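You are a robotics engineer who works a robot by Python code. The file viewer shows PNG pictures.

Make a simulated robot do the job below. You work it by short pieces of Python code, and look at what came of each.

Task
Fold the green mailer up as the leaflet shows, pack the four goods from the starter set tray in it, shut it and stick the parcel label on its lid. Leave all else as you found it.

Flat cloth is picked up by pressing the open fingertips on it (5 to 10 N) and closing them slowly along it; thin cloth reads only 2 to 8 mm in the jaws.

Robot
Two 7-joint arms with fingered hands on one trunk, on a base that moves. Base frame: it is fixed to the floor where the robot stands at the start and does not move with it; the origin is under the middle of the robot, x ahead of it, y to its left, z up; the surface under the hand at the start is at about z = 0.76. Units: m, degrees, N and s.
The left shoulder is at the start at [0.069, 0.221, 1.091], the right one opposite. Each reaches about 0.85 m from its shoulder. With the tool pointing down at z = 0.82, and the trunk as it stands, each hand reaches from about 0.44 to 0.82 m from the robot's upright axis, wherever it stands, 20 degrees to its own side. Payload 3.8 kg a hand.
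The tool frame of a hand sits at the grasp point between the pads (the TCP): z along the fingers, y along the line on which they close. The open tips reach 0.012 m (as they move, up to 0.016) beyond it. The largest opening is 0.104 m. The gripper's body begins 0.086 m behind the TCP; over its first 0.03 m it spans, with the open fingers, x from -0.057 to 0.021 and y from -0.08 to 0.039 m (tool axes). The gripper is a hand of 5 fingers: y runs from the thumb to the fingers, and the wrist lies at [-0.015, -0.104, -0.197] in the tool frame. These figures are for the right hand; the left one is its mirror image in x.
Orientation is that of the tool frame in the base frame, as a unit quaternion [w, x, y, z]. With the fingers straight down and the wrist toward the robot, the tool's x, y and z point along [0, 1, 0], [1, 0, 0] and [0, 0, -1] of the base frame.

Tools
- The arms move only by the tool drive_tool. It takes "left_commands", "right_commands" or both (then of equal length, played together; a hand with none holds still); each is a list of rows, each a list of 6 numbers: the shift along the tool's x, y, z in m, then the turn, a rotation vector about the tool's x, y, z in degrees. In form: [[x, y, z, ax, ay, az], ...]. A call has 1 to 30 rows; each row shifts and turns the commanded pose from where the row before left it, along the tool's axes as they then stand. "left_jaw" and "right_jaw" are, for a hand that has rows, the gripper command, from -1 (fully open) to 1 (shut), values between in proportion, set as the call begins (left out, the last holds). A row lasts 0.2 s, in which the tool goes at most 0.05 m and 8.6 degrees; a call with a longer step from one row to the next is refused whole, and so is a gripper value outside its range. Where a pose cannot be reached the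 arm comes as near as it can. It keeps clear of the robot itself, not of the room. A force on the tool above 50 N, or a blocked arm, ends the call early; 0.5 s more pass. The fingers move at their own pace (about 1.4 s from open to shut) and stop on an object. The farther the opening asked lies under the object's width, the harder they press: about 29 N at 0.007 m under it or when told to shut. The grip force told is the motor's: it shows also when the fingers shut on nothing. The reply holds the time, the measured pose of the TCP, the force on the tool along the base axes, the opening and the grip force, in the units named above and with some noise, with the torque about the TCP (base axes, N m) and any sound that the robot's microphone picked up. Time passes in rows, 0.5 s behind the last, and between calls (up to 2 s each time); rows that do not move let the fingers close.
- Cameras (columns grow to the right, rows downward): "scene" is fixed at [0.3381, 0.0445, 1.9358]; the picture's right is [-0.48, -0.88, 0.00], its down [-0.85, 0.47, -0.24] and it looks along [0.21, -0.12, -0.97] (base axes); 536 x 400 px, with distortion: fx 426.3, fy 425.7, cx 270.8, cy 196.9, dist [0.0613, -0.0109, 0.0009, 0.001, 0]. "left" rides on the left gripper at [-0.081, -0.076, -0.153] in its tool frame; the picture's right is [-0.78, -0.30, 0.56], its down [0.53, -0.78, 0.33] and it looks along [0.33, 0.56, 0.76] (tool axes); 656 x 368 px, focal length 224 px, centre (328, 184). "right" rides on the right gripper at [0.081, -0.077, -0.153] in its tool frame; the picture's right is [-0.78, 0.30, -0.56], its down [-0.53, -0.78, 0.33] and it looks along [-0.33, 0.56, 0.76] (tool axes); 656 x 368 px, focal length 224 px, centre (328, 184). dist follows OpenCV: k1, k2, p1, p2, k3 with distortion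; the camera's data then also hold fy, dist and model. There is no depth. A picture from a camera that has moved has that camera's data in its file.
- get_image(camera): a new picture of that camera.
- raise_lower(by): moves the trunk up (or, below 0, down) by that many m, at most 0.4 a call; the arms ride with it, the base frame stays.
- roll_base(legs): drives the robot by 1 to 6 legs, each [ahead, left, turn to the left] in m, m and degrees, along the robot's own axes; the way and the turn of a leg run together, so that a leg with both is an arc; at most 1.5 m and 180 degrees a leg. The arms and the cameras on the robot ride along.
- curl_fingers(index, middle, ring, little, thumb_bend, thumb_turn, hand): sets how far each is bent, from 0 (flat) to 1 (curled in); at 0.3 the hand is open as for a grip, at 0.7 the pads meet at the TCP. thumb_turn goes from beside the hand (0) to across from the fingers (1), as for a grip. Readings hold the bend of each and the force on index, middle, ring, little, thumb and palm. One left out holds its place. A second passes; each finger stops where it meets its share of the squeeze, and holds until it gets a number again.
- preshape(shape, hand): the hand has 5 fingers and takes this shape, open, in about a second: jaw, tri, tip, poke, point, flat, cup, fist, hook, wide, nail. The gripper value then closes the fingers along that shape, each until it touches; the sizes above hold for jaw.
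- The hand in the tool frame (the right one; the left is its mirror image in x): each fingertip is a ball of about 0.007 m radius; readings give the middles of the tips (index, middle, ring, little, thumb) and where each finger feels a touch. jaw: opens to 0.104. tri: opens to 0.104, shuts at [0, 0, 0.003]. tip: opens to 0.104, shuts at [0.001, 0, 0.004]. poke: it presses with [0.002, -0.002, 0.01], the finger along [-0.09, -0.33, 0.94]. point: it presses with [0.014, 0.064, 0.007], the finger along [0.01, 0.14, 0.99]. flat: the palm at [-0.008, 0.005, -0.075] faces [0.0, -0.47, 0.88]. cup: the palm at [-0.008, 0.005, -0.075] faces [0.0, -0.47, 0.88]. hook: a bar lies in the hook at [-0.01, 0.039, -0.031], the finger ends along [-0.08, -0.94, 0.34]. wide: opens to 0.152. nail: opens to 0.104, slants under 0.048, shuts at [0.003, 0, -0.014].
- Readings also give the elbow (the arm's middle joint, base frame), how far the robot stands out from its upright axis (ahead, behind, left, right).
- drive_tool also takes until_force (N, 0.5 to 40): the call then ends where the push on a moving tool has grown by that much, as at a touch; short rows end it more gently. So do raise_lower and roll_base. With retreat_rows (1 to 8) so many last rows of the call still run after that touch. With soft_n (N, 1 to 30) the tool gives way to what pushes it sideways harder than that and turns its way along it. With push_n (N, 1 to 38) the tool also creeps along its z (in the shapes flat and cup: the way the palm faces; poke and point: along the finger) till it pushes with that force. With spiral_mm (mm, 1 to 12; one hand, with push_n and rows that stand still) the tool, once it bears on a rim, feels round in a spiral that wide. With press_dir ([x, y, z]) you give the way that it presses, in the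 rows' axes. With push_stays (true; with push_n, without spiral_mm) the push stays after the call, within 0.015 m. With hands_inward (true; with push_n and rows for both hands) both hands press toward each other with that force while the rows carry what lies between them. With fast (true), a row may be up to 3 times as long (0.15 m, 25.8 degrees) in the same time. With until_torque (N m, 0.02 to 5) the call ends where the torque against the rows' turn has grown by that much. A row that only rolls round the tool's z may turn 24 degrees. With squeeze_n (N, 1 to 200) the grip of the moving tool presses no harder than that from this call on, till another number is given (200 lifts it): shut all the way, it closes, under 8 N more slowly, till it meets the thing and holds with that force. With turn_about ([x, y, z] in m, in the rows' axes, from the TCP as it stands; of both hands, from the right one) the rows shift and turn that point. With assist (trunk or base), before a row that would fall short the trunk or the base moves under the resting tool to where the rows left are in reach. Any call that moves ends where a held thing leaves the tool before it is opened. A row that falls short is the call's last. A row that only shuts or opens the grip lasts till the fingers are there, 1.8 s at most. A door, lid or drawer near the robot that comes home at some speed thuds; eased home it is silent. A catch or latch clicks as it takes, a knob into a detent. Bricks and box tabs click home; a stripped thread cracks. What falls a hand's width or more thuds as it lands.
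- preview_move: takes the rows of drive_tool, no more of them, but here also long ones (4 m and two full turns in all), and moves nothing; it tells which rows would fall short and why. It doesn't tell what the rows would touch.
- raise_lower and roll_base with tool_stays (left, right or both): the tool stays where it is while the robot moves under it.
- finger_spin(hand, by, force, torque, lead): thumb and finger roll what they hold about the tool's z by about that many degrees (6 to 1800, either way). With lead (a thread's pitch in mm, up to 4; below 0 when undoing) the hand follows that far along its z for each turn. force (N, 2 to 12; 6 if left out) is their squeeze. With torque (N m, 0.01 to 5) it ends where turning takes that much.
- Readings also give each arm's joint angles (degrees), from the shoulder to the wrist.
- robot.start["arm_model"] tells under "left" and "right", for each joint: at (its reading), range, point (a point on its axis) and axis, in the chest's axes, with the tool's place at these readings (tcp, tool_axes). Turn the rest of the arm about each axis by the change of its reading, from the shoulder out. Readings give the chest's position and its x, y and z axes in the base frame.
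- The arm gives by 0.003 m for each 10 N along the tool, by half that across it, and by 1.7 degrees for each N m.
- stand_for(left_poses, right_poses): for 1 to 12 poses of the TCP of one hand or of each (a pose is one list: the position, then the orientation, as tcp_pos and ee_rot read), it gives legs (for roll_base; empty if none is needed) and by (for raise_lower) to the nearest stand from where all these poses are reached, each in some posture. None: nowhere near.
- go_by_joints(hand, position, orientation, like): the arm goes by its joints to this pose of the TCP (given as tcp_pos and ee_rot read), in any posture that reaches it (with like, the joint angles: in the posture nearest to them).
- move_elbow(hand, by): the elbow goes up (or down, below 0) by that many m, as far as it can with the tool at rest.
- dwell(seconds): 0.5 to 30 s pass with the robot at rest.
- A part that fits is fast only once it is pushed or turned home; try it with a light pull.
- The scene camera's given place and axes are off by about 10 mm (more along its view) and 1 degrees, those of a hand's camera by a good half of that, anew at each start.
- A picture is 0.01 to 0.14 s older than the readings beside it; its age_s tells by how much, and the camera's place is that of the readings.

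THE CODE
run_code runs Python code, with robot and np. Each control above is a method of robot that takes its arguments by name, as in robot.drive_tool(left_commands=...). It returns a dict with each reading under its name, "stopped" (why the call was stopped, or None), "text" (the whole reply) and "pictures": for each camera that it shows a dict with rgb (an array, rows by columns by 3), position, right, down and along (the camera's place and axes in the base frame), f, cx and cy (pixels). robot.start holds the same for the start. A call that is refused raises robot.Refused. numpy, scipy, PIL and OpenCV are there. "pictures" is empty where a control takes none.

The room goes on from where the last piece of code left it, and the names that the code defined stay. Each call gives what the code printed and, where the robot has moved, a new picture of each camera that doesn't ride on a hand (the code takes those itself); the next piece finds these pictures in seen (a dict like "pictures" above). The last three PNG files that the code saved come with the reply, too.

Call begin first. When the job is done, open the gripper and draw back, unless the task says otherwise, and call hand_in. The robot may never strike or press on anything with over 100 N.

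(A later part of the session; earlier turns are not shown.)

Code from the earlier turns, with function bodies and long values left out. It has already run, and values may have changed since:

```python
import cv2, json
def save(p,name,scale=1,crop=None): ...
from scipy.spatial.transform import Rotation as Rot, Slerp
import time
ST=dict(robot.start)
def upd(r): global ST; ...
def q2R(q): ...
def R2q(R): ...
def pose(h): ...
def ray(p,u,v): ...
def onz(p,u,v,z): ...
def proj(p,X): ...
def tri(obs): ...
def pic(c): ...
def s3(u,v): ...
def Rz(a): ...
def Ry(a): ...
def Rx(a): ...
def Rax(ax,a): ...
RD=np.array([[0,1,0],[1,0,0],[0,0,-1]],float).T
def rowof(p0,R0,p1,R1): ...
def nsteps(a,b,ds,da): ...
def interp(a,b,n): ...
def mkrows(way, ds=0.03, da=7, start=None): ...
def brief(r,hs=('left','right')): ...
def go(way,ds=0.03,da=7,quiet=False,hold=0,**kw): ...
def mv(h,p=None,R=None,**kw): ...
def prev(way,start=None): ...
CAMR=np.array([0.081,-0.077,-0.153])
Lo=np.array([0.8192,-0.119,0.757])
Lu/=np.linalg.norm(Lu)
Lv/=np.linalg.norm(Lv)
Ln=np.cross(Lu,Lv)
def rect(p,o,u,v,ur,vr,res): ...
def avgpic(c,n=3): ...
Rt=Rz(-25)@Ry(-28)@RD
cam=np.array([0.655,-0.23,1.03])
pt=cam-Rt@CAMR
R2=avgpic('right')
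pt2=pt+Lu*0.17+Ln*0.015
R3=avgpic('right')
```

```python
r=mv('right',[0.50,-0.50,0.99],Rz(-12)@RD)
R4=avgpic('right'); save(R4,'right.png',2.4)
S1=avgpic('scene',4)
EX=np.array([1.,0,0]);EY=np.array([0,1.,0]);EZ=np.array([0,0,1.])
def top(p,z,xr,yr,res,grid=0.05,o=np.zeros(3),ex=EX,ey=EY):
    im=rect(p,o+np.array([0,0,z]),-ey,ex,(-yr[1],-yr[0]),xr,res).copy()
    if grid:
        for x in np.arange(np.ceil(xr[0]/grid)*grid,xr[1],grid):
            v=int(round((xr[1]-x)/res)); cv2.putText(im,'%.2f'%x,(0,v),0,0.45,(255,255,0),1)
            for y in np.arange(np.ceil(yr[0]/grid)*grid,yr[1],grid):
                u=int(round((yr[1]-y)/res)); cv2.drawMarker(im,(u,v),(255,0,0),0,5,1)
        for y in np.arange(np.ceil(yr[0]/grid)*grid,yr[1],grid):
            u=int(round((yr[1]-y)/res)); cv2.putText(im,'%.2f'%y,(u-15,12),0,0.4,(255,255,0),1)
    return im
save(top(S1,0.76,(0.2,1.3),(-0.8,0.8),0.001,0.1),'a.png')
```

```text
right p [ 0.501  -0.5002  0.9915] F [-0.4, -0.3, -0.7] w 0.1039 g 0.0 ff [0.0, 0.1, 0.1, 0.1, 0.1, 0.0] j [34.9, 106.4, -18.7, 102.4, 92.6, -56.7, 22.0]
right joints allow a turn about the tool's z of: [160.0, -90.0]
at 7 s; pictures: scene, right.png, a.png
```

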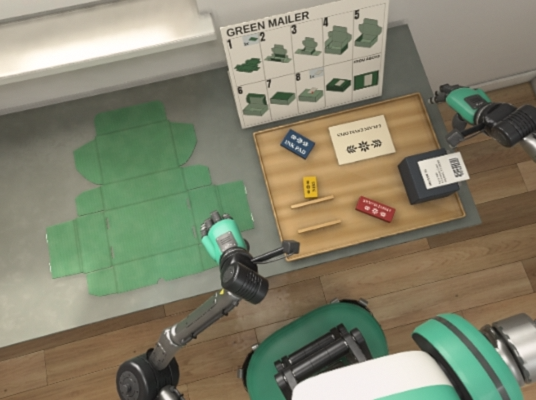

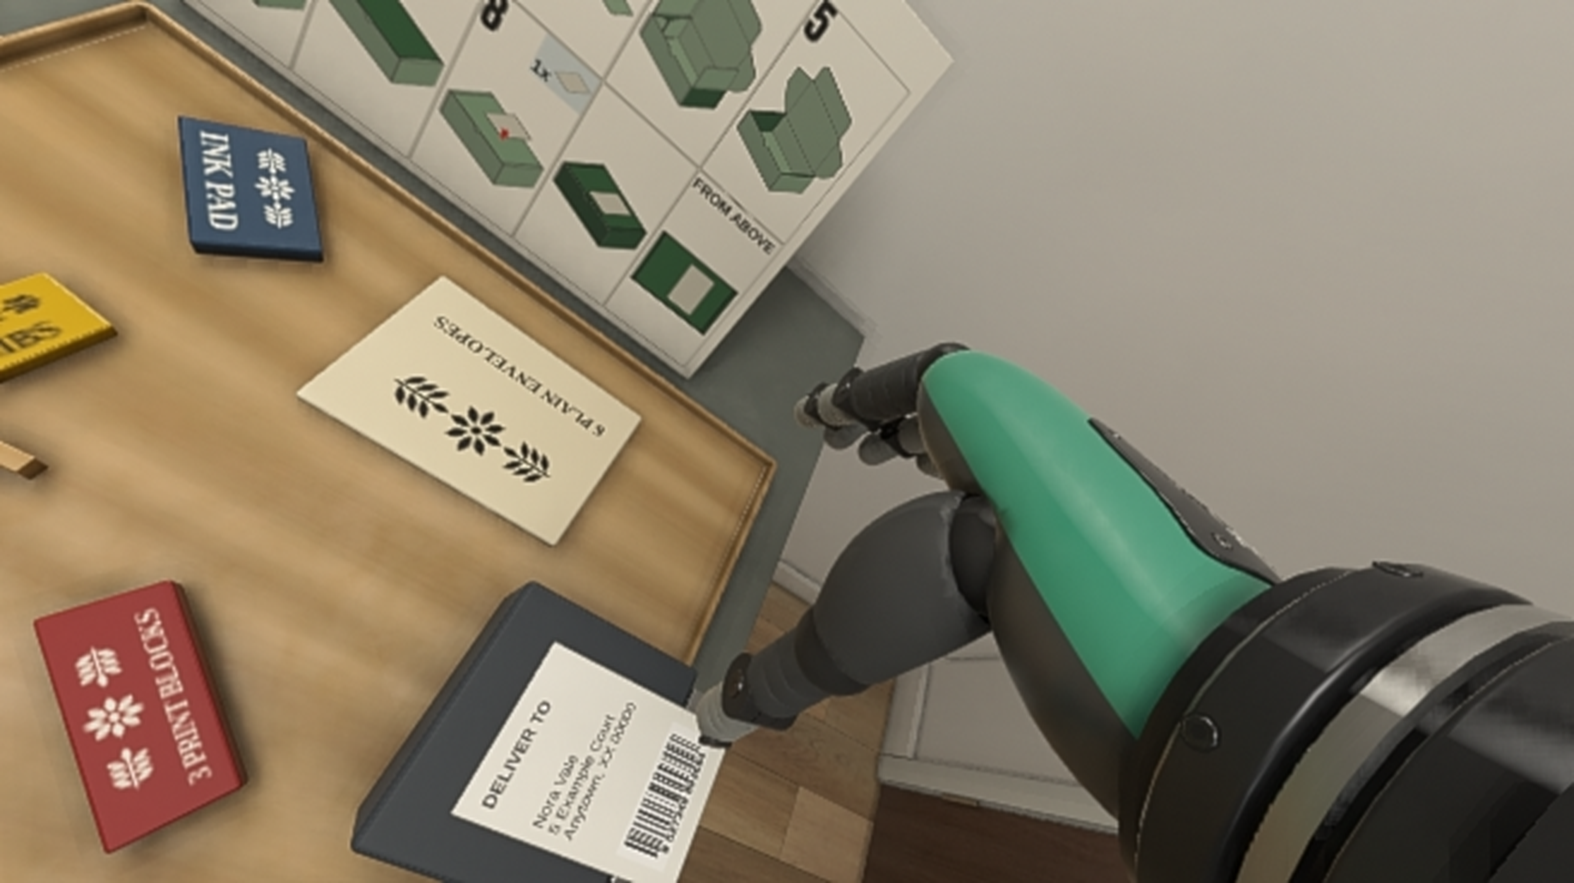

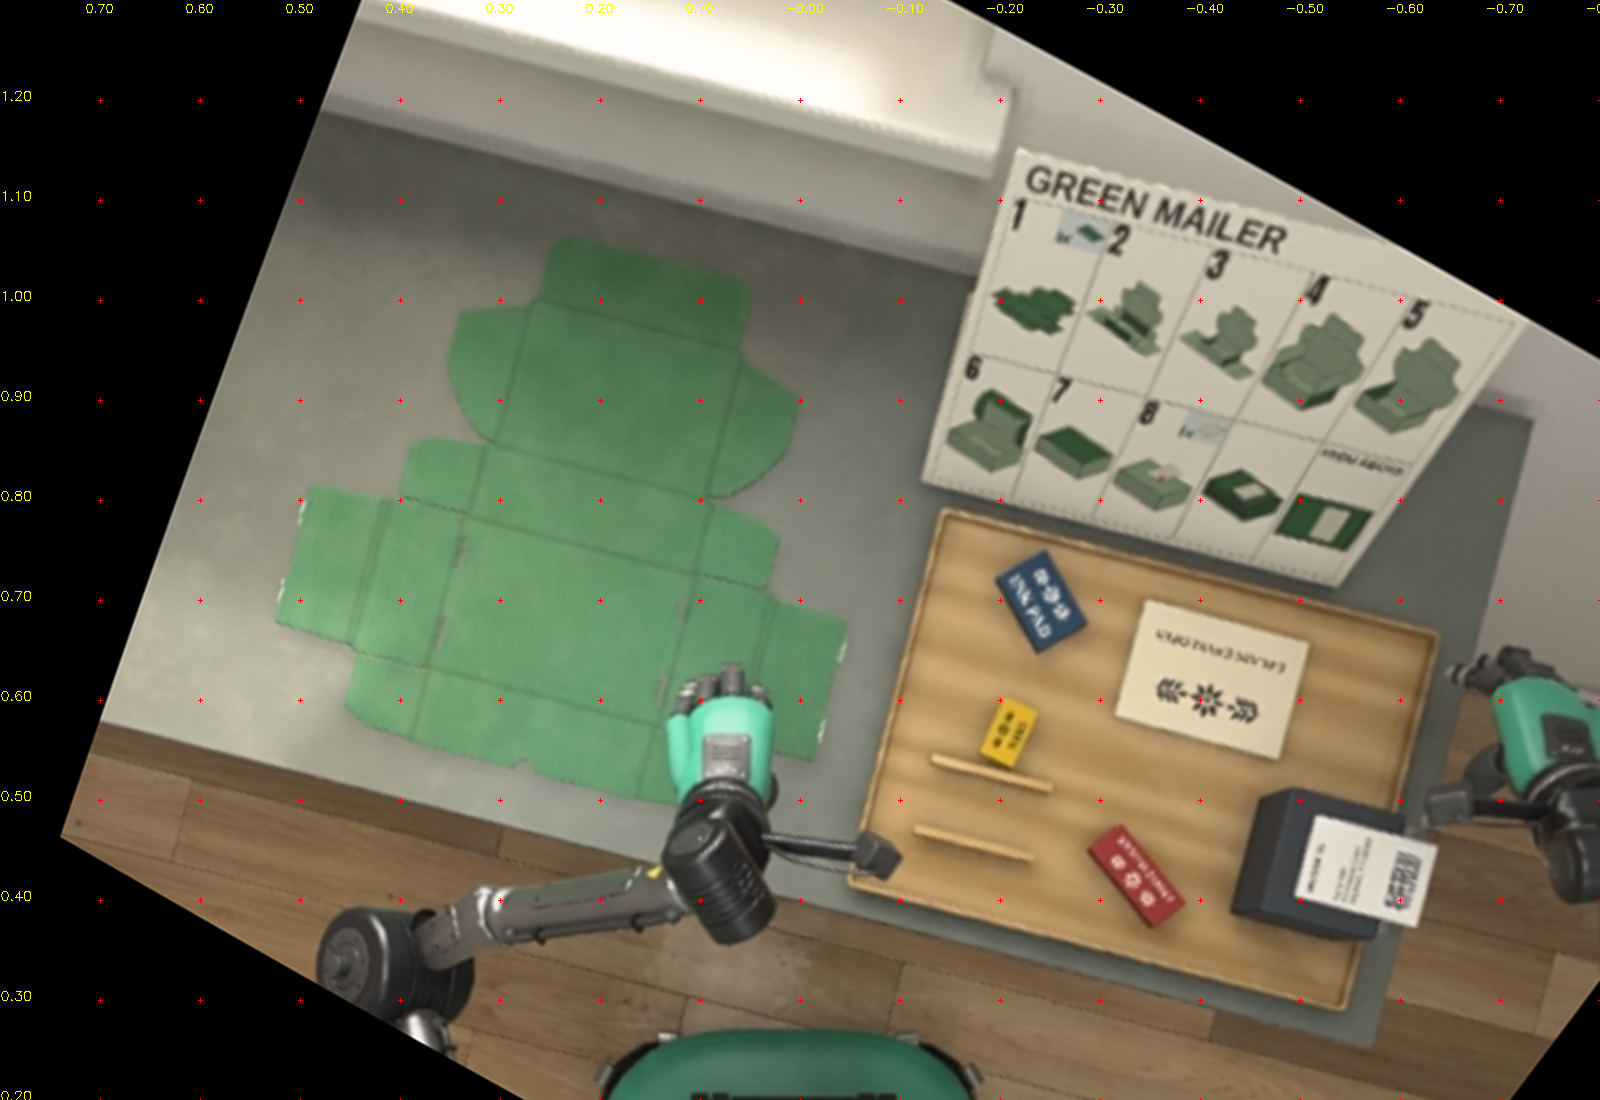

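```python
Rt=Rz(55)@Ry(-20)@RD
prev({'left':[([0.50,0.25,1.05],Rt)]})
r=mv('left',[0.50,0.25,1.05],Rt)
L1=avgpic('left'); save(L1,'left.png',2.4)
```

```text
every row is in reach
left fingertips at the last pose, as now bent (base frame): [[0.537, 0.293, 1.067], [0.523, 0.304, 1.066], [0.509, 0.313, 1.071], [0.492, 0.314, 1.087], [0.468, 0.206, 1.028]]
left p [0.5019 0.2531 1.0514] F [0.6, -0.5, 0.3] w 0.1039 g 0.1 ff [0.0, 0.1, 0.1, 0.1, 0.0, 0.0] j [137.1, 48.4, -107.7, 121.4, 63.7, -115.4, 112.9]
left joints allow a turn about the tool's z of: [270.0, -70.0]
at 10 s; pictures: scene, left.png
```

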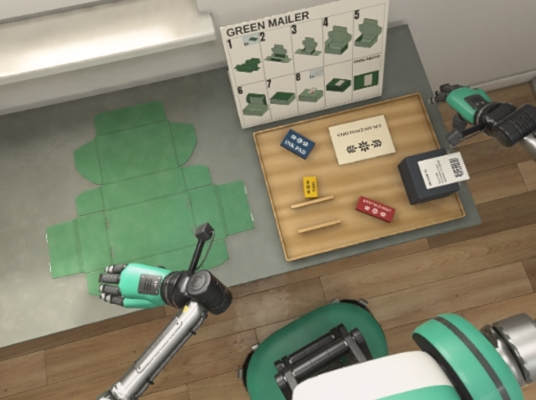

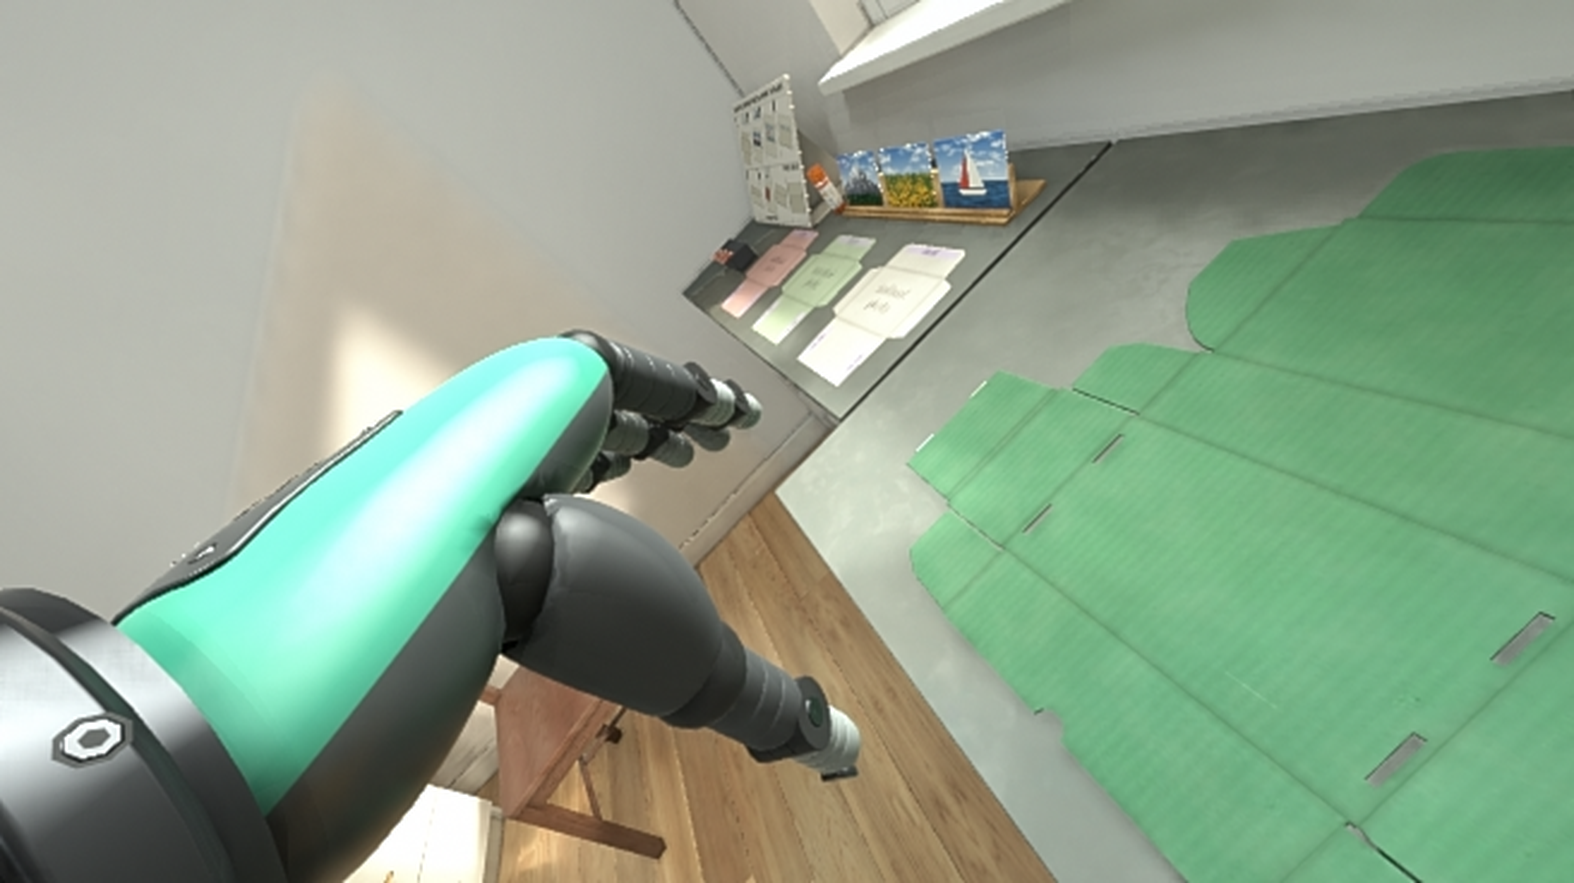

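```python
r=go({'left':[([0.48,0.25,1.02],RD)],'right':[([0.48,-0.28,1.02],RD)]})
r=upd(robot.roll_base(legs=[[0,0,-14.4],[0,0.40,0]])); print(r['text'])
```

```text
left p [0.4771 0.2486 1.0177] F [0.2, 1.4, -0.4] w 0.1039 g 0.0 ff [0.1, 0.0, 0.1, 0.0, 0.1, 0.1] j [138.5, 75.8, -105.1, 126.9, 80.4, -77.9, 52.1]
right p [ 0.4802 -0.28    1.0182] F [0.4, 0.8, 0.0] w 0.1039 g 0.2 ff [0.1, 0.1, 0.0, 0.1, 0.0, 0.1] j [10.2, 116.8, 16.1, 125.0, 93.8, -57.8, 46.9]
left joints allow a turn about the tool's z of: [200.0, -140.0] | right joints allow a turn about the tool's z of: [130.0, -180.0]
clock: 15.7
left_tcp_pos: [0.6208, 0.5085, 1.0179]
left_ee_rot: [-0.001, 0.788, 0.616, 0.001]
left_force: [-0.5, 0.1, -0.5]
left_wrist_torque: [0.02, 0.01, 0.04]
left_width: 0.1039
left_gripper_force: 0.0
left_shape: jaw
left_bend: [0.3, 0.3, 0.3, 0.3, 0.3, 0.97]
left_finger forces: [0.0, 0.0, 0.1, 0.0, 0.0, 0.1]
left_fingertips: [[-0.0065, 0.0579, 0.0026], [0.0108, 0.0592, 0.0037], [0.0277, 0.0597, -0.0005], [0.0426, 0.0563, -0.0189], [0.0001, -0.0584, 0.0026]]
left_joint angles: [138.6, 75.7, -105.1, 126.9, 80.3, -77.9, 52.3]
left_elbow: [0.3668, 0.8266, 1.1456]
right_tcp_pos: [0.4938, -0.0072, 1.0199]
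right_ee_rot: [-0.002, 0.79, 0.613, 0.001]
right_force: [0.0, 0.0, 0.0]
right_wrist_torque: [0.02, -0.01, 0.04]
right_width: 0.1039
right_gripper_force: 0.1
right_shape: jaw
right_bend: [0.3, 0.3, 0.3, 0.3, 0.3, 0.97]
right_finger forces: [0.1, 0.1, 0.0, 0.0, 0.0, 0.1]
right_fingertips: [[0.0055, 0.0577, 0.0022], [-0.0108, 0.0585, 0.0032], [-0.0282, 0.0597, -0.0005], [-0.0436, 0.0563, -0.0187], [-0.0007, -0.0585, 0.0017]]
right_joint angles: [10.2, 116.7, 16.0, 125.0, 93.8, -57.8, 46.8]
right_elbow: [0.0783, -0.1052, 1.2271]
trunk travel left (down, up): [-0.175, 0.282]
robot x, y, heading: [0.1011, 0.3855, -14.0]
stands out: [0.556, 0.344, 0.565, 0.559]
chest position: [0.1263, 0.3746, 1.0988]
chest axes: [[0.9487, -0.2391, -0.2068], [0.2446, 0.9696, 0.0012], [0.2002, -0.0517, 0.9784]]
at 16 s; pictures: scene
```

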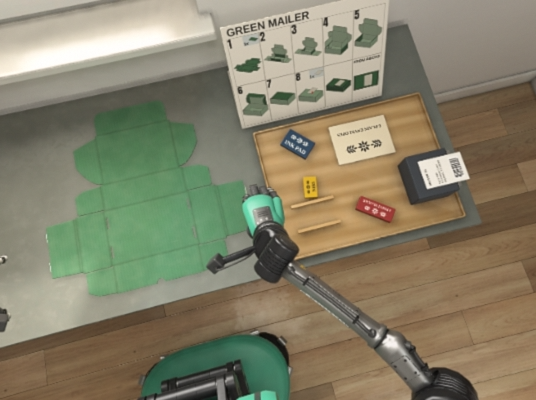

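```python
TO=np.array([0.678,0.238,0.76]); TR=Rz(-14.4)
def toT(p): return (np.array(p,float)-TO)@TR
def toB(p): return TO+TR@np.array(p,float)
def pose(h): return toT(ST[h+'_tcp_pos']), TR.T@q2R(ST[h+'_ee_rot'])
def camT(p):
    q=dict(p); q['position']=toT(p['position'])
    for k in ('right','down','along'): q[k]=TR.T@np.array(p[k])
    return q
def pic(c): return camT(robot.get_image(camera=c)['pictures'][c])
def force(h,r=None): return TR.T@np.array((r or ST)[h+'_force'])
def tips(h):
    p,R=pose(h); return p+np.array(ST[h+'_fingertips'])@R.T
def brief(r,hs=('left','right')):
    for h in hs:
        print(h,'p',toT(r[h+'_tcp_pos']),'F',force(h,r).round(1),'w',r[h+'_width'],'g',r[h+'_gripper_force'],'ff',r[h+'_finger forces'],'j',np.round(r[h+'_joint angles']).astype(int).tolist())
    if r.get('stopped'): print('STOPPED:',r['stopped'])
    extra=[l for l in r['text'].split('\n') if not any(l.startswith(k) for k in ('left_','right_','clock','trunk travel','robot x','stands out','chest ','left joints allow','right joints allow'))]
    if extra: print(' | '.join(extra))
r=go({'left':[([-0.05,0.25,0.17],RD)],'right':[([-0.05,-0.25,0.17],RD)]})
L1=avgpic('left');R1=avgpic('right');S1=avgpic('scene',4)
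for n,p in (('left',L1),('right',R1),('a',S1)): save(top(p,0.0,(-0.25,0.45),(-0.35,0.35),0.0006,0.05),n+'.png')
```

```text
left p [-0.0496  0.249   0.1692] F [-1.3 -0.2 -0.3] w 0.1039 g 0.0 ff [0.0, 0.1, 0.0, 0.1, 0.0, 0.0] j [126, 68, -112, 115, 69, -62, 54]
right p [-0.0515 -0.2492  0.1695] F [0.6 0.1 0.2] w 0.1039 g 0.1 ff [0.1, 0.0, 0.1, 0.0, 0.0, 0.0] j [-18, 132, 23, 116, 82, -40, 62]
at 17 s; pictures: scene, left.png, right.png, a.png
```

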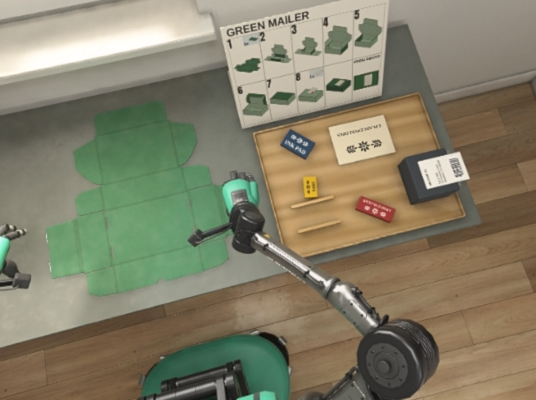

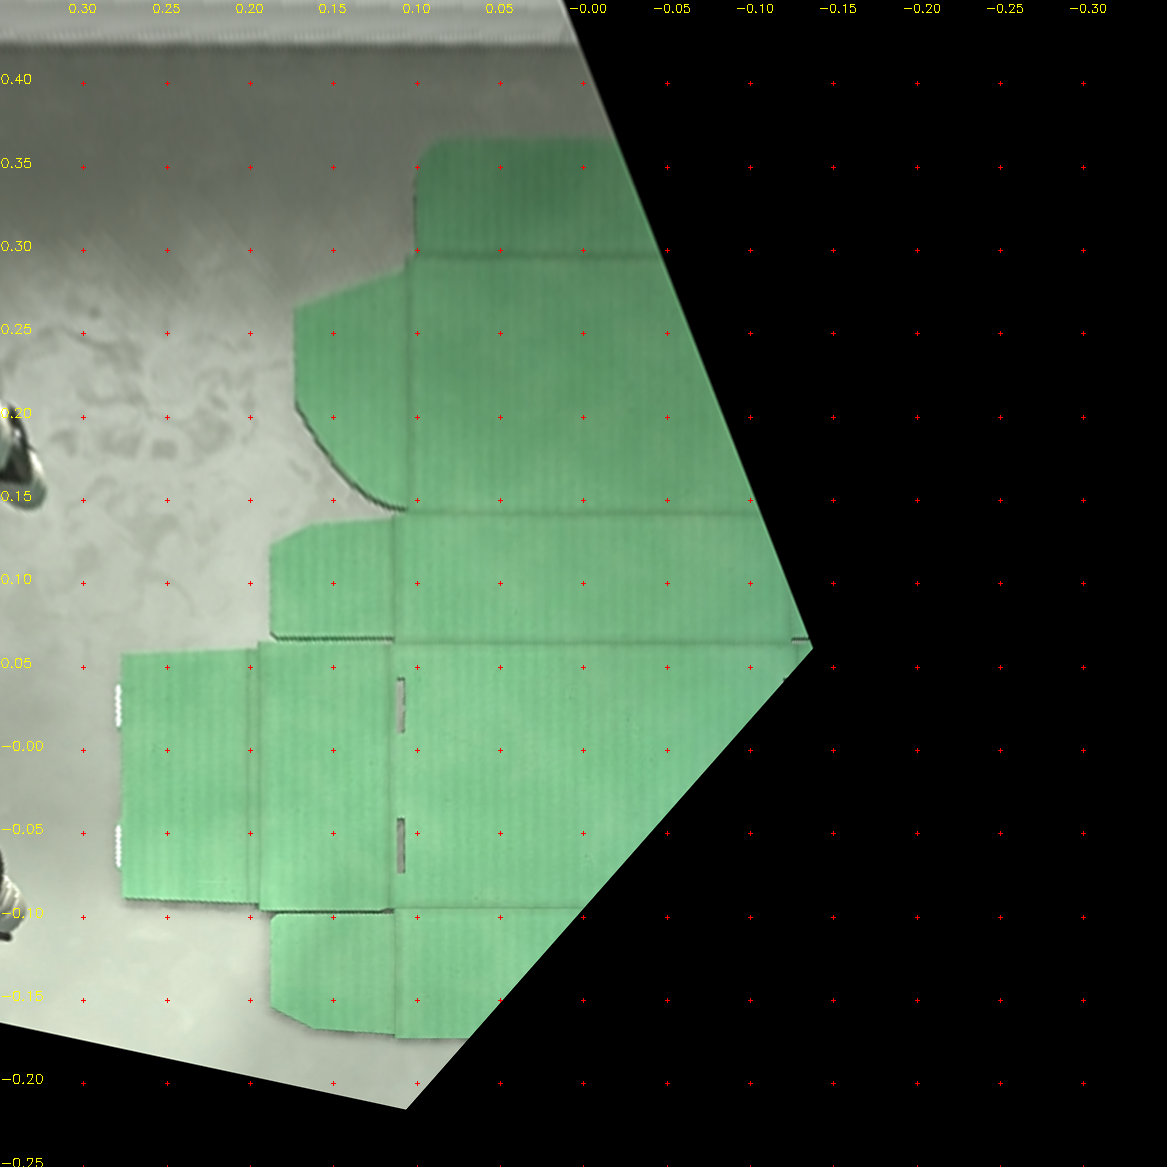

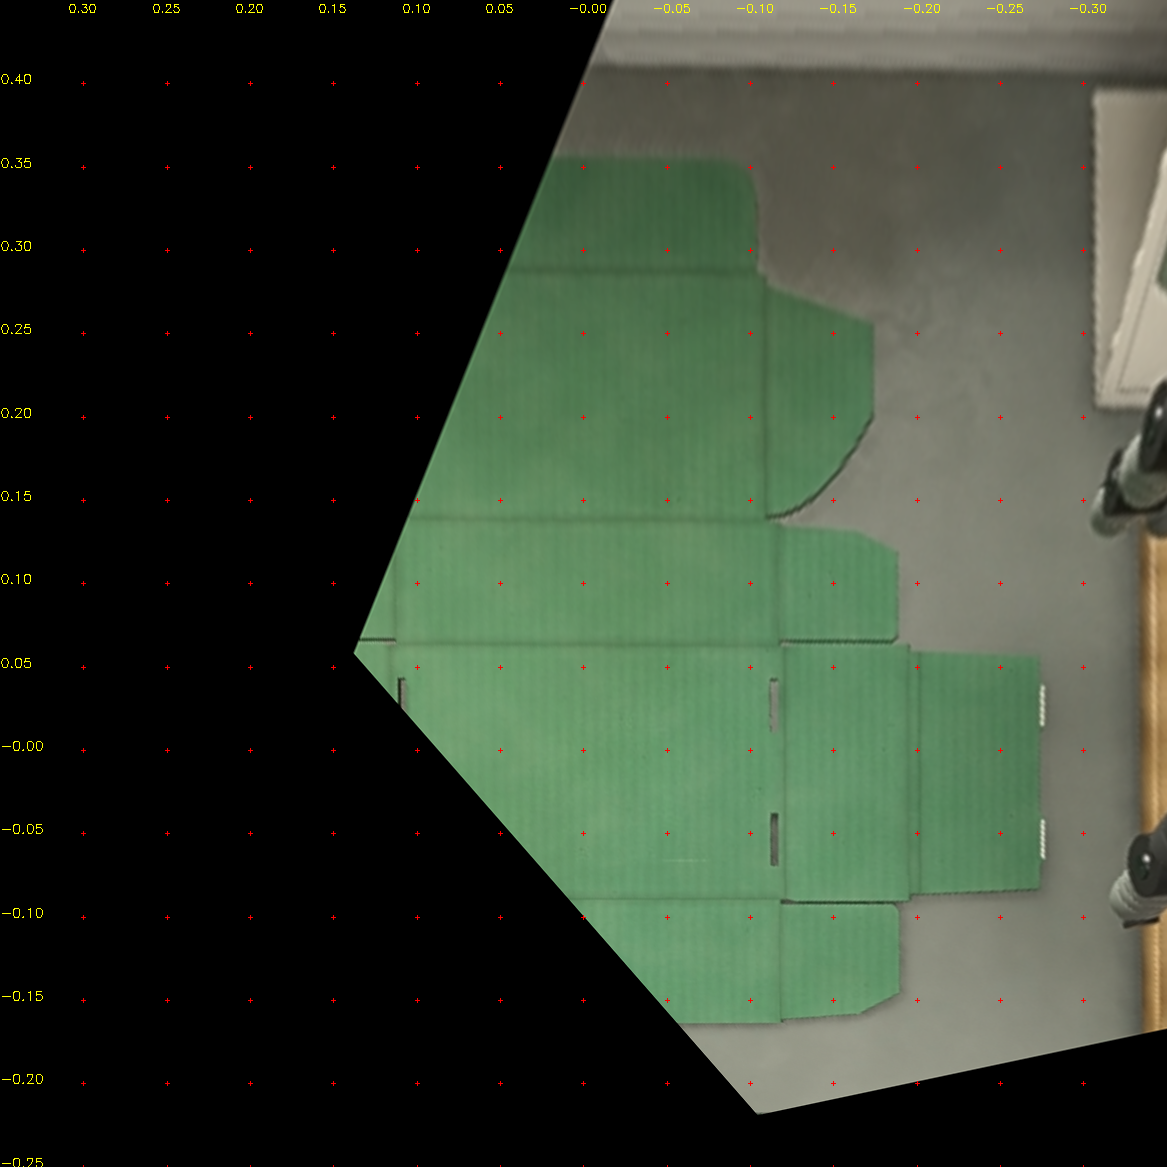

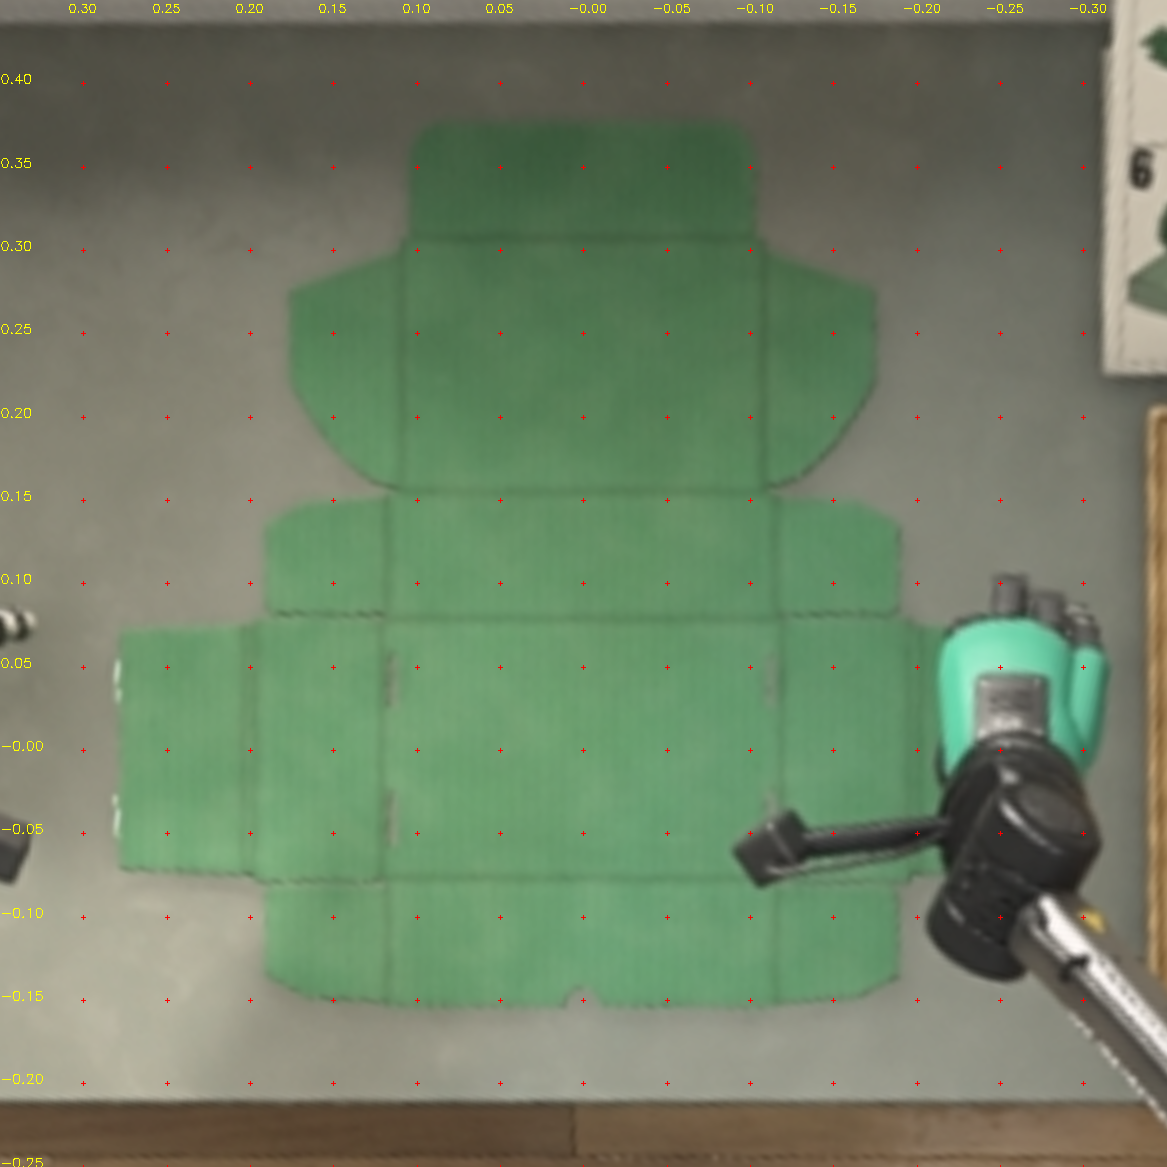

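```python
def jaw(h,v,n=1,**kw):
    return upd(robot.drive_tool(**{h+'_commands':[[0]*6]*n,h+'_jaw':v},**kw))
def shape(h,s): return upd(robot.preshape(shape=s,hand=h))
def curl(h,**kw): return upd(robot.curl_fingers(hand=h,**kw))
SH={}
def rec(n):
    SH[n]=(ST['right_bend'],np.array(ST['right_fingertips']),ST['right_width']); print(n,ST['right_bend'],ST['right_width'],np.array(ST['right_fingertips']).round(4).tolist())
for s_ in ['poke','point','flat','hook','fist','wide','tip','nail']:
    shape('right',s_); rec(s_)
for v in [-0.5,0,0.3,0.6,1]:
    jaw('right',v); rec('nail%.1f'%v)
print(ST['text'])
```

```text
poke [0.69, 0.9, 0.93, 0.92, 1.0, 0.93] 0.0002 [[0.0017, 0.004, 0.004], [-0.008, -0.0041, -0.0428], [-0.0248, -0.007, -0.0524], [-0.0382, -0.0083, -0.0556], [0.0124, 0.0001, -0.0365]]
point [0.26, 0.96, 0.98, 0.96, 1.0, 0.57] 0.0002 [[0.0143, 0.0674, -0.0013], [-0.0093, -0.0085, -0.0505], [-0.0247, -0.0099, -0.0599], [-0.0377, -0.0098, -0.0619], [0.0193, 0.0339, -0.0265]]
flat [0.01, 0.03, 0.09, 0.13, 0.34, 0.14] 0.0002 [[0.0123, 0.0943, -0.0226], [-0.0102, 0.1019, -0.0169], [-0.0317, 0.0881, -0.0154], [-0.0553, 0.0684, -0.0286], [0.042, 0.0564, -0.0472]]
hook [0.56, 0.48, 0.56, 0.6, 0.75, 0.14] 0.0402 [[0.0072, 0.0359, -0.0143], [-0.01, 0.0408, -0.0077], [-0.027, 0.0332, -0.0156], [-0.0482, 0.0267, -0.0282], [0.0481, 0.0498, -0.0411]]
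fist [0.97, 0.96, 0.96, 0.96, 0.0, 0.35] 0.0 [[0.006, -0.0037, -0.0537], [-0.0085, -0.008, -0.052], [-0.0251, -0.0114, -0.057], [-0.0376, -0.0104, -0.0614], [0.0309, 0.031, -0.0209]]
wide [0.19, 0.21, 0.17, 0.14, 0.0, 0.83] 0.1262 [[0.0053, 0.0768, -0.0108], [-0.0114, 0.076, -0.0087], [-0.0285, 0.0777, -0.0142], [-0.0465, 0.0691, -0.028], [0.0019, -0.0812, -0.0123]]
tip [0.3, 0.9, 0.91, 0.92, 0.34, 0.98] 0.0982 [[0.0, 0.058, 0.002], [-0.0083, -0.0018, -0.043], [-0.0246, -0.0071, -0.0491], [-0.037, -0.008, -0.0551], [0.0005, -0.0607, 0.001]]
nail [0.3, 0.93, 0.95, 0.96, 0.34, 0.97] 0.0977 [[0.0, 0.058, 0.002], [-0.0088, -0.0034, -0.0472], [-0.025, -0.0071, -0.0555], [-0.0364, -0.0085, -0.0623], [0.0011, -0.0587, 0.0018]]
nail-0.5 [0.4, 0.93, 0.95, 0.96, 0.4, 0.99] 0.077 [[0.0, 0.0448, 0.0037], [-0.0088, -0.0034, -0.0472], [-0.025, -0.0071, -0.0555], [-0.0364, -0.0085, -0.0623], [0.0002, -0.0467, 0.0026]]
nail0.0 [0.57, 0.93, 0.95, 0.96, 0.38, 1.0] 0.0537 [[-0.0001, 0.0326, -0.0102], [-0.0078, -0.0034, -0.0477], [-0.025, -0.0071, -0.0555], [-0.0364, -0.0085, -0.0623], [-0.0001, -0.032, -0.0101]]
nail0.3 [0.67, 0.93, 0.95, 0.96, 0.46, 1.0] 0.0358 [[0.0024, 0.0248, -0.0144], [-0.0078, -0.0039, -0.0475], [-0.025, -0.0071, -0.0555], [-0.0359, -0.0082, -0.0619], [0.0022, -0.0259, -0.0149]]
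nail0.6 [0.73, 0.93, 0.95, 0.96, 0.5, 1.0] 0.0195 [[0.003, 0.0145, -0.0145], [-0.0084, -0.0037, -0.048], [-0.0253, -0.0067, -0.0559], [-0.0369, -0.0086, -0.0618], [0.0019, -0.0169, -0.0165]]
nail1.0 [0.76, 0.93, 0.95, 0.96, 0.51, 1.0] 0.0 [[0.0034, 0.0038, -0.0133], [-0.0084, -0.004, -0.0478], [-0.0257, -0.0066, -0.0548], [-0.0367, -0.0075, -0.061], [0.0025, -0.0069, -0.0155]]
clock: 34.0
left_tcp_pos: [0.6923, 0.4913, 0.9296]
left_ee_rot: [0.001, 0.791, 0.612, 0.002]
left_force: [-0.6, -0.1, 0.0]
left_mean force: [0.2, 0.21, 0.14]
left_wrist_torque: [0.02, -0.01, 0.02]
left_width: 0.1039
left_gripper_force: 0.0
left_shape: jaw
left_bend: [0.3, 0.3, 0.3, 0.3, 0.3, 0.97]
left_finger forces: [0.0, 0.0, 0.1, 0.0, 0.1, 0.1]
left_fingertips: [[-0.0065, 0.0579, 0.0026], [0.0108, 0.0592, 0.0037], [0.0277, 0.0597, -0.0005], [0.0426, 0.0563, -0.0189], [0.0001, -0.0584, 0.0026]]
left_joint angles: [125.8, 67.7, -111.5, 115.5, 69.2, -62.3, 53.6]
left_elbow: [0.405, 0.8043, 1.1388]
right_tcp_pos: [0.5659, 0.0092, 0.9292]
right_ee_rot: [-0.001, 0.79, 0.612, -0.001]
right_force: [-0.3, 0.1, -0.2]
right_mean force: [0.1, 0.0, -0.02]
right_wrist_torque: [-0.03, 0.0, 0.03]
right_width: 0.0
right_gripper_force: 25.9
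right_shape: nail
right_bend: [0.76, 0.93, 0.95, 0.96, 0.51, 1.0]
right_finger forces: [0.0, 0.0, 0.0, 0.0, 0.0, 0.1]
right_fingertips: [[0.0034, 0.0038, -0.0133], [-0.0084, -0.004, -0.0478], [-0.0257, -0.0066, -0.0548], [-0.0367, -0.0075, -0.061], [0.0025, -0.0069, -0.0155]]
right_joint angles: [-17.8, 131.4, 23.3, 116.4, 82.3, -40.3, 62.1]
right_elbow: [0.1778, -0.0822, 1.2561]
right joints allow a turn about the tool's z of: [100.0, -150.0]
trunk travel left (down, up): [-0.175, 0.282]
robot x, y, heading: [0.1011, 0.3853, -14.0]
stands out: [0.627, 0.344, 0.553, 0.513]
chest position: [0.1257, 0.3765, 1.0999]
chest axes: [[0.9494, -0.2394, -0.2034], [0.2445, 0.9696, 0.0], [0.1972, -0.0497, 0.9791]]
at 34 s; pictures: scene
```

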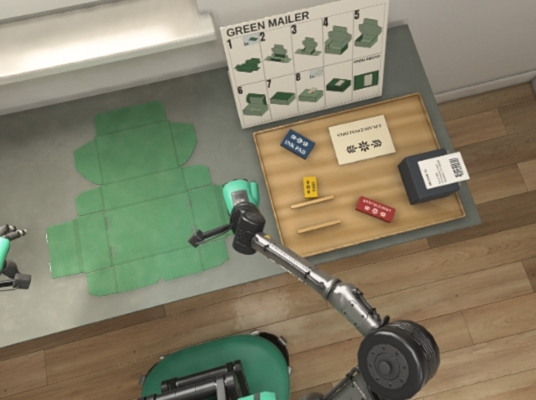

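```python
jaw('right',0.3)
w={'left':[([0.05,0.10,0.19],Rz(-90)@Ry(-30)@RD)],'right':[([-0.10,0.06,0.20],RD)]}
r=prev(w)
```

```text
right hand would fall short: row 1 (row 1: joint 1, 2 at its end (1 is at the shoulder); short by 0.087 m and 0.0 degrees; another posture of the arm reaches the last pose; with assist the robot looks for a place from which the rows are in reach)
left fingertips at the last pose, as now bent (base frame): [[0.733, 0.275, 0.978], [0.749, 0.269, 0.978], [0.766, 0.266, 0.982], [0.783, 0.274, 0.997], [0.764, 0.372, 0.92]]
right fingertips at the last pose, as now bent (base frame): [[0.621, 0.317, 0.974], [0.59, 0.315, 1.007], [0.583, 0.299, 1.015], [0.58, 0.288, 1.022], [0.573, 0.329, 0.975]]
at 35 s; pictures: scene
```

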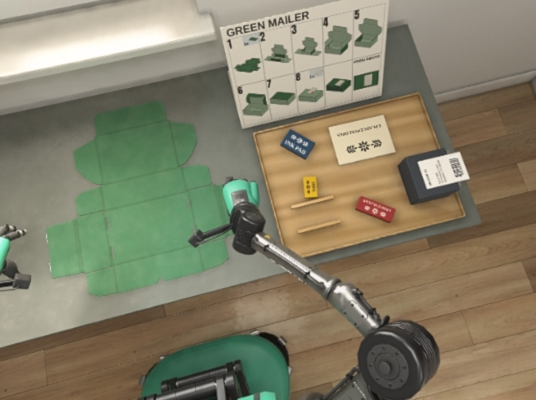

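```python
from scipy.optimize import least_squares
AM=robot.start['arm_model']
def rodr(a,t):
    K=np.array([[0,-a[2],a[1]],[a[2],0,-a[0]],[-a[1],a[0],0]]); return np.eye(3)+np.sin(t)*K+(1-np.cos(t))*K@K
AMX={h:dict(at=np.array(AM[h]['at']),rng=np.array(AM[h]['range']),pt=np.array(AM[h]['point']),ax=np.array(AM[h]['axis'])/np.linalg.norm(AM[h]['axis'],axis=1)[:,None],tcp=np.array(AM[h]['tcp']),R=np.array(AM[h]['tool_axes']).T) for h in AM}
def chest(): return toT(ST['chest position']), TR.T@np.array(ST['chest axes']).T
def fk(h,q,ch=None):
    m=AMX[h]; t,R=ch or chest(); P=[];A=[]
    for i in range(7):
        P.append(R@m['pt'][i]+t); A.append(R@m['ax'][i])
        Ri=rodr(m['ax'][i],np.radians(q[i]-m['at'][i]))
        t=t+R@(m['pt'][i]-Ri@m['pt'][i]); R=R@Ri
    return R@m['tcp']+t,R@m['R'],np.array(P),np.array(A)
def ik(h,p,R,q0,ch=None,it=60,center=0.3):
    m=AMX[h]; q=np.array(q0,float); lo,hi=m['rng'].T; mid=(lo+hi)/2; half=(hi-lo)/2
    for k in range(it):
        pp,RR,P,A=fk(h,q,ch)
        e=np.r_[p-pp,0.3*Rot.from_matrix(R@RR.T).as_rotvec()]
        J=np.vstack([np.cross(A,pp-P).T,0.3*A.T])
        u=(q-mid)/half
        Jp=J.T@np.linalg.inv(J@J.T+2e-4*np.eye(6))
        dq=Jp@e
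        if k<it-8: dq+=(np.eye(7)-Jp@J)@(-center*u**5)
        n=np.abs(dq).max()
        if n>0.3: dq*=0.3/n
        q=np.clip(q+np.degrees(dq),lo,hi)
    pp,RR,P,A=fk(h,q,ch)
    err=np.linalg.norm(np.r_[p-pp,0.3*Rot.from_matrix(R@RR.T).as_rotvec()])
    return q,err,float(np.minimum(q-lo,hi-q).min()),P
def iks(h,p,R,ch=None,n=14,seed=0):
    rs=np.random.RandomState(seed); m=AMX[h]; out=[]
    for i in range(n):
        q0=np.array(ST[h+'_joint angles']) if i==0 else rs.uniform(m['rng'][:,0],m['rng'][:,1])
        q,e,mg,P=ik(h,np.array(p,float),R,q0,ch)
        if e<0.002 and not any(np.abs(q-o[0]).max()<25 for o in out): out.append((q,mg,P))
    return sorted(out,key=lambda o:-o[1])
for h in ('left','right'):
    a=fk(h,ST[h+'_joint angles']); print(a[0],pose(h)[0],np.degrees(Rot.from_matrix(a[1].T@pose(h)[1]).magnitude()),a[2][3],toT(ST[h+'_elbow']), a[1].T@(a[2][5]-a[0]),a[1].T@(a[2][6]-a[0]),a[1].T@a[3][6])
t0=time.time()
c0=chest()
for dz in (0,0.15,0.27):
  for h in ('left','right'):
    for q,mg,P in iks(h,[0,0.05*(1 if h=='left' else -1),0.03],RD,(c0[0]+[0,0,dz],c0[1])): print(dz,h,q.round(),round(mg),P[3].round(2))
print(time.time()-t0)
```

```text
[-0.0482  0.2494  0.1684] [-0.0492  0.249   0.1696] 0.11641984976574897 [-0.4036  0.4784  0.3777] [-0.4053  0.4806  0.3788] [ 0.015  -0.1044 -0.1972] [ 0.015  -0.0714 -0.1533] [ 0.0001 -0.6019 -0.7987]
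[-0.0509 -0.2494  0.1685] [-0.0517 -0.2494  0.1692] 0.18011436563751806 [-0.4055 -0.4348  0.4944] [-0.4049 -0.4345  0.4961] [-0.015  -0.1045 -0.1973] [-0.015  -0.0714 -0.1533] [0.     0.6019 0.7986]
0 left [ 82.  31. -83.  94.  39. -73.  68.] 42 [-0.28  0.34  0.24]
0 left [ 100.   30. -104.   94. -131.   63. -101.] 33 [-0.26  0.34  0.32]
0 left [ 50.  14. -41.  94.  11. -86.  41.] 29 [-0.34  0.27  0.12]
0 right [ 64.  25. -60.  94.  26. -81.  56.] 34 [-0.3  -0.32  0.17]
0 right [ 100.   29. -105.   94. -131.   63. -100.] 33 [-0.26 -0.34  0.32]
0.15 left [ 62.  23. -77.  78.  21. -60.  66.] 46 [-0.31  0.31  0.31]
0.15 left [ 40.  11. -43.  78.   3. -64.  43.] 34 [-0.37  0.26  0.24]
0.15 left [  85.   22. -110.   78. -145.   51.  -93.] 19 [-0.27  0.3   0.39]
0.15 right [ 55.  21. -67.  78.  16. -62.  61.] 44 [-0.33 -0.3   0.29]
0.15 right [ 36.   5. -34.  78.  -4. -64.  36.] 28 [-0.39 -0.23  0.22]
0.15 right [  85.   21. -110.   78. -145.   51.  -93.] 19 [-0.26 -0.3   0.39]
0.27 left [ 53.  10. -74.  49.  11. -41.  66.] 33 [-0.33  0.24  0.39]
0.27 left [ 41.   3. -44.  49.  -5. -42.  47.] 26 [-0.37  0.21  0.36]
0.27 left [  72.    8. -115.   49. -150.   36.  -89.] 14 [-0.28  0.24  0.44]
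0.27 right [ 41.   2. -44.  49.  -5. -42.  48.] 25 [-0.37 -0.22  0.36]
0.27 right [  72.    8. -115.   49. -150.   36.  -89.] 14 [-0.28 -0.24  0.44]
2.1577999591827393
at 35 s; pictures: none, as the robot has not moved
```

```python
def gj(h,p,R,like=None,quiet=False):
    p=np.array(p,float)
    if like is None: like=iks(h,p,R)[0][0]
    r=upd(robot.go_by_joints(hand=h,position=toB(p).tolist(),orientation=[float(x) for x in R2q(TR@R)],like=[float(x) for x in like]))
    if not quiet: brief(r,[h])
    return r
r=upd(robot.raise_lower(by=0.12)); brief(r); print(chest())
QN=np.array([62,23,-77,78,21,-60,66.])
for h,sg in (('left',1),('right',-1)):
    p_=np.array([-0.03,0.2*sg,0.25])
    q,e,mg,P=ik(h,p_,RD,QN); print(q.round(),e,mg,P[3])
    gj(h,p_,RD,q)
```

```text
left p [-0.0488  0.2496  0.2892] F [0.1 0.2 0.3] w 0.1039 g 0.0 ff [0.1, 0.1, 0.1, 0.0, 0.0, 0.0] j [76, 61, -64, 106, 59, -74, 44]
right p [-0.0505 -0.2495  0.2869] F [0.8 0.1 0.1] w 0.0358 g 0.0 ff [0.0, 0.0, 0.0, 0.1, 0.1, 0.0] j [-35, 134, 29, 107, 85, -40, 58]
(array([-0.6076, -0.0033,  0.4637]), array([[ 0.9975, -0.0043,  0.0714],
       [ 0.0043,  1.    ,  0.0004],
       [-0.0713,  0.    ,  0.9975]]))
[ 77.  53. -71. 103.  53. -72.  50.] 1.149819558673022e-16 41.392068013161165 [-0.3771  0.4347  0.4115]
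left p [-0.0313  0.1988  0.2512] F [-0.7 -0.3  0. ] w 0.1039 g 0.0 ff [0.1, 0.0, 0.0, 0.1, 0.0, 0.0] j [74, 52, -67, 103, 52, -74, 49]
[ 77.  53. -71. 103.  53. -72.  51.] 2.0525944572585242e-16 41.08905252203907 [-0.3741 -0.4381  0.4115]
right p [-0.0297 -0.2002  0.2491] F [ 0.1  0.2 -0.8] w 0.0361 g 0.1 ff [0.1, 0.1, 0.0, 0.0, 0.1, 0.0] j [74, 52, -68, 103, 52, -74, 50]
at 43 s; pictures: scene
```

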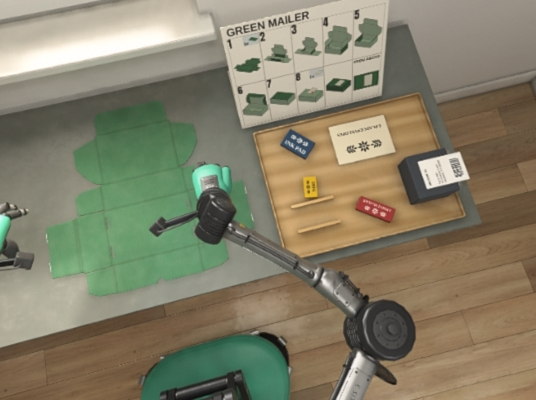

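```python
w={'left':[([0.03,0.08,0.19],Rz(-90)@Ry(-30)@RD)],'right':[([-0.12,0.03,0.20],RD)]}
r=prev(w)
if 'every row is in reach' in r['text']:
    r=go(w)
    L=avgpic('left'); save(L,'left.png',2.4)
    R_=avgpic('right'); save(R_,'right.png',5,(240,130,460,340))
```

```text
left hand would fall short: row 1 (row 1: the arm is stretched; short by 0.007 m and 4.0 degrees; the last pose is in reach with the trunk moved by -0.15 m; with assist the robot looks for a place from which the rows are in reach)
left fingertips at the last pose, as now bent (base frame): [[0.71, 0.26, 0.975], [0.726, 0.255, 0.975], [0.743, 0.252, 0.979], [0.76, 0.26, 0.994], [0.74, 0.357, 0.917]]
right fingertips at the last pose, as now bent (base frame): [[0.594, 0.292, 0.974], [0.562, 0.29, 1.007], [0.555, 0.275, 1.015], [0.551, 0.264, 1.022], [0.543, 0.305, 0.975]]
at 43 s; pictures: scene
```

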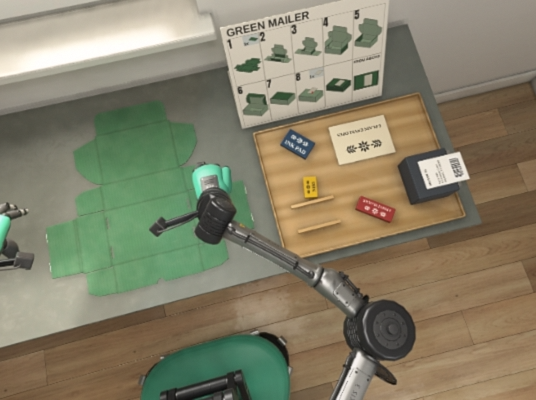

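```python
w={'left':[([-0.02,0.06,0.24],Rz(-90)@Ry(-30)@RD)],'right':[([-0.165,0.01,0.25],RD)]}
r=prev(w)
if 'every row is in reach' in r['text']:
    r=go(w)
    L=avgpic('left'); save(L,'left.png',2.4)
    R_=avgpic('right'); save(R_,'right.png',5,(240,130,460,340))
```

```text
every row is in reach
left fingertips at the last pose, as now bent (base frame): [[0.656, 0.253, 1.026], [0.673, 0.248, 1.025], [0.689, 0.245, 1.029], [0.707, 0.253, 1.044], [0.687, 0.35, 0.968]]
right fingertips at the last pose, as now bent (base frame): [[0.545, 0.284, 1.024], [0.514, 0.282, 1.057], [0.507, 0.266, 1.065], [0.503, 0.256, 1.072], [0.495, 0.297, 1.025]]
left p [-0.0175  0.0615  0.2385] F [ 0.9 -0.6  0.9] w 0.1039 g 0.0 ff [0.0, 0.1, 0.0, 0.1, 0.1, 0.0] j [66, 27, -51, 55, 120, -75, -78]
right p [-0.1667  0.0088  0.251 ] F [-0.   0.2 -0.1] w 0.0361 g 0.1 ff [0.0, 0.1, 0.0, 0.1, 0.0, 0.1] j [76, 26, -76, 118, 41, -100, 81]
at 47 s; pictures: scene, left.png, right.png
```

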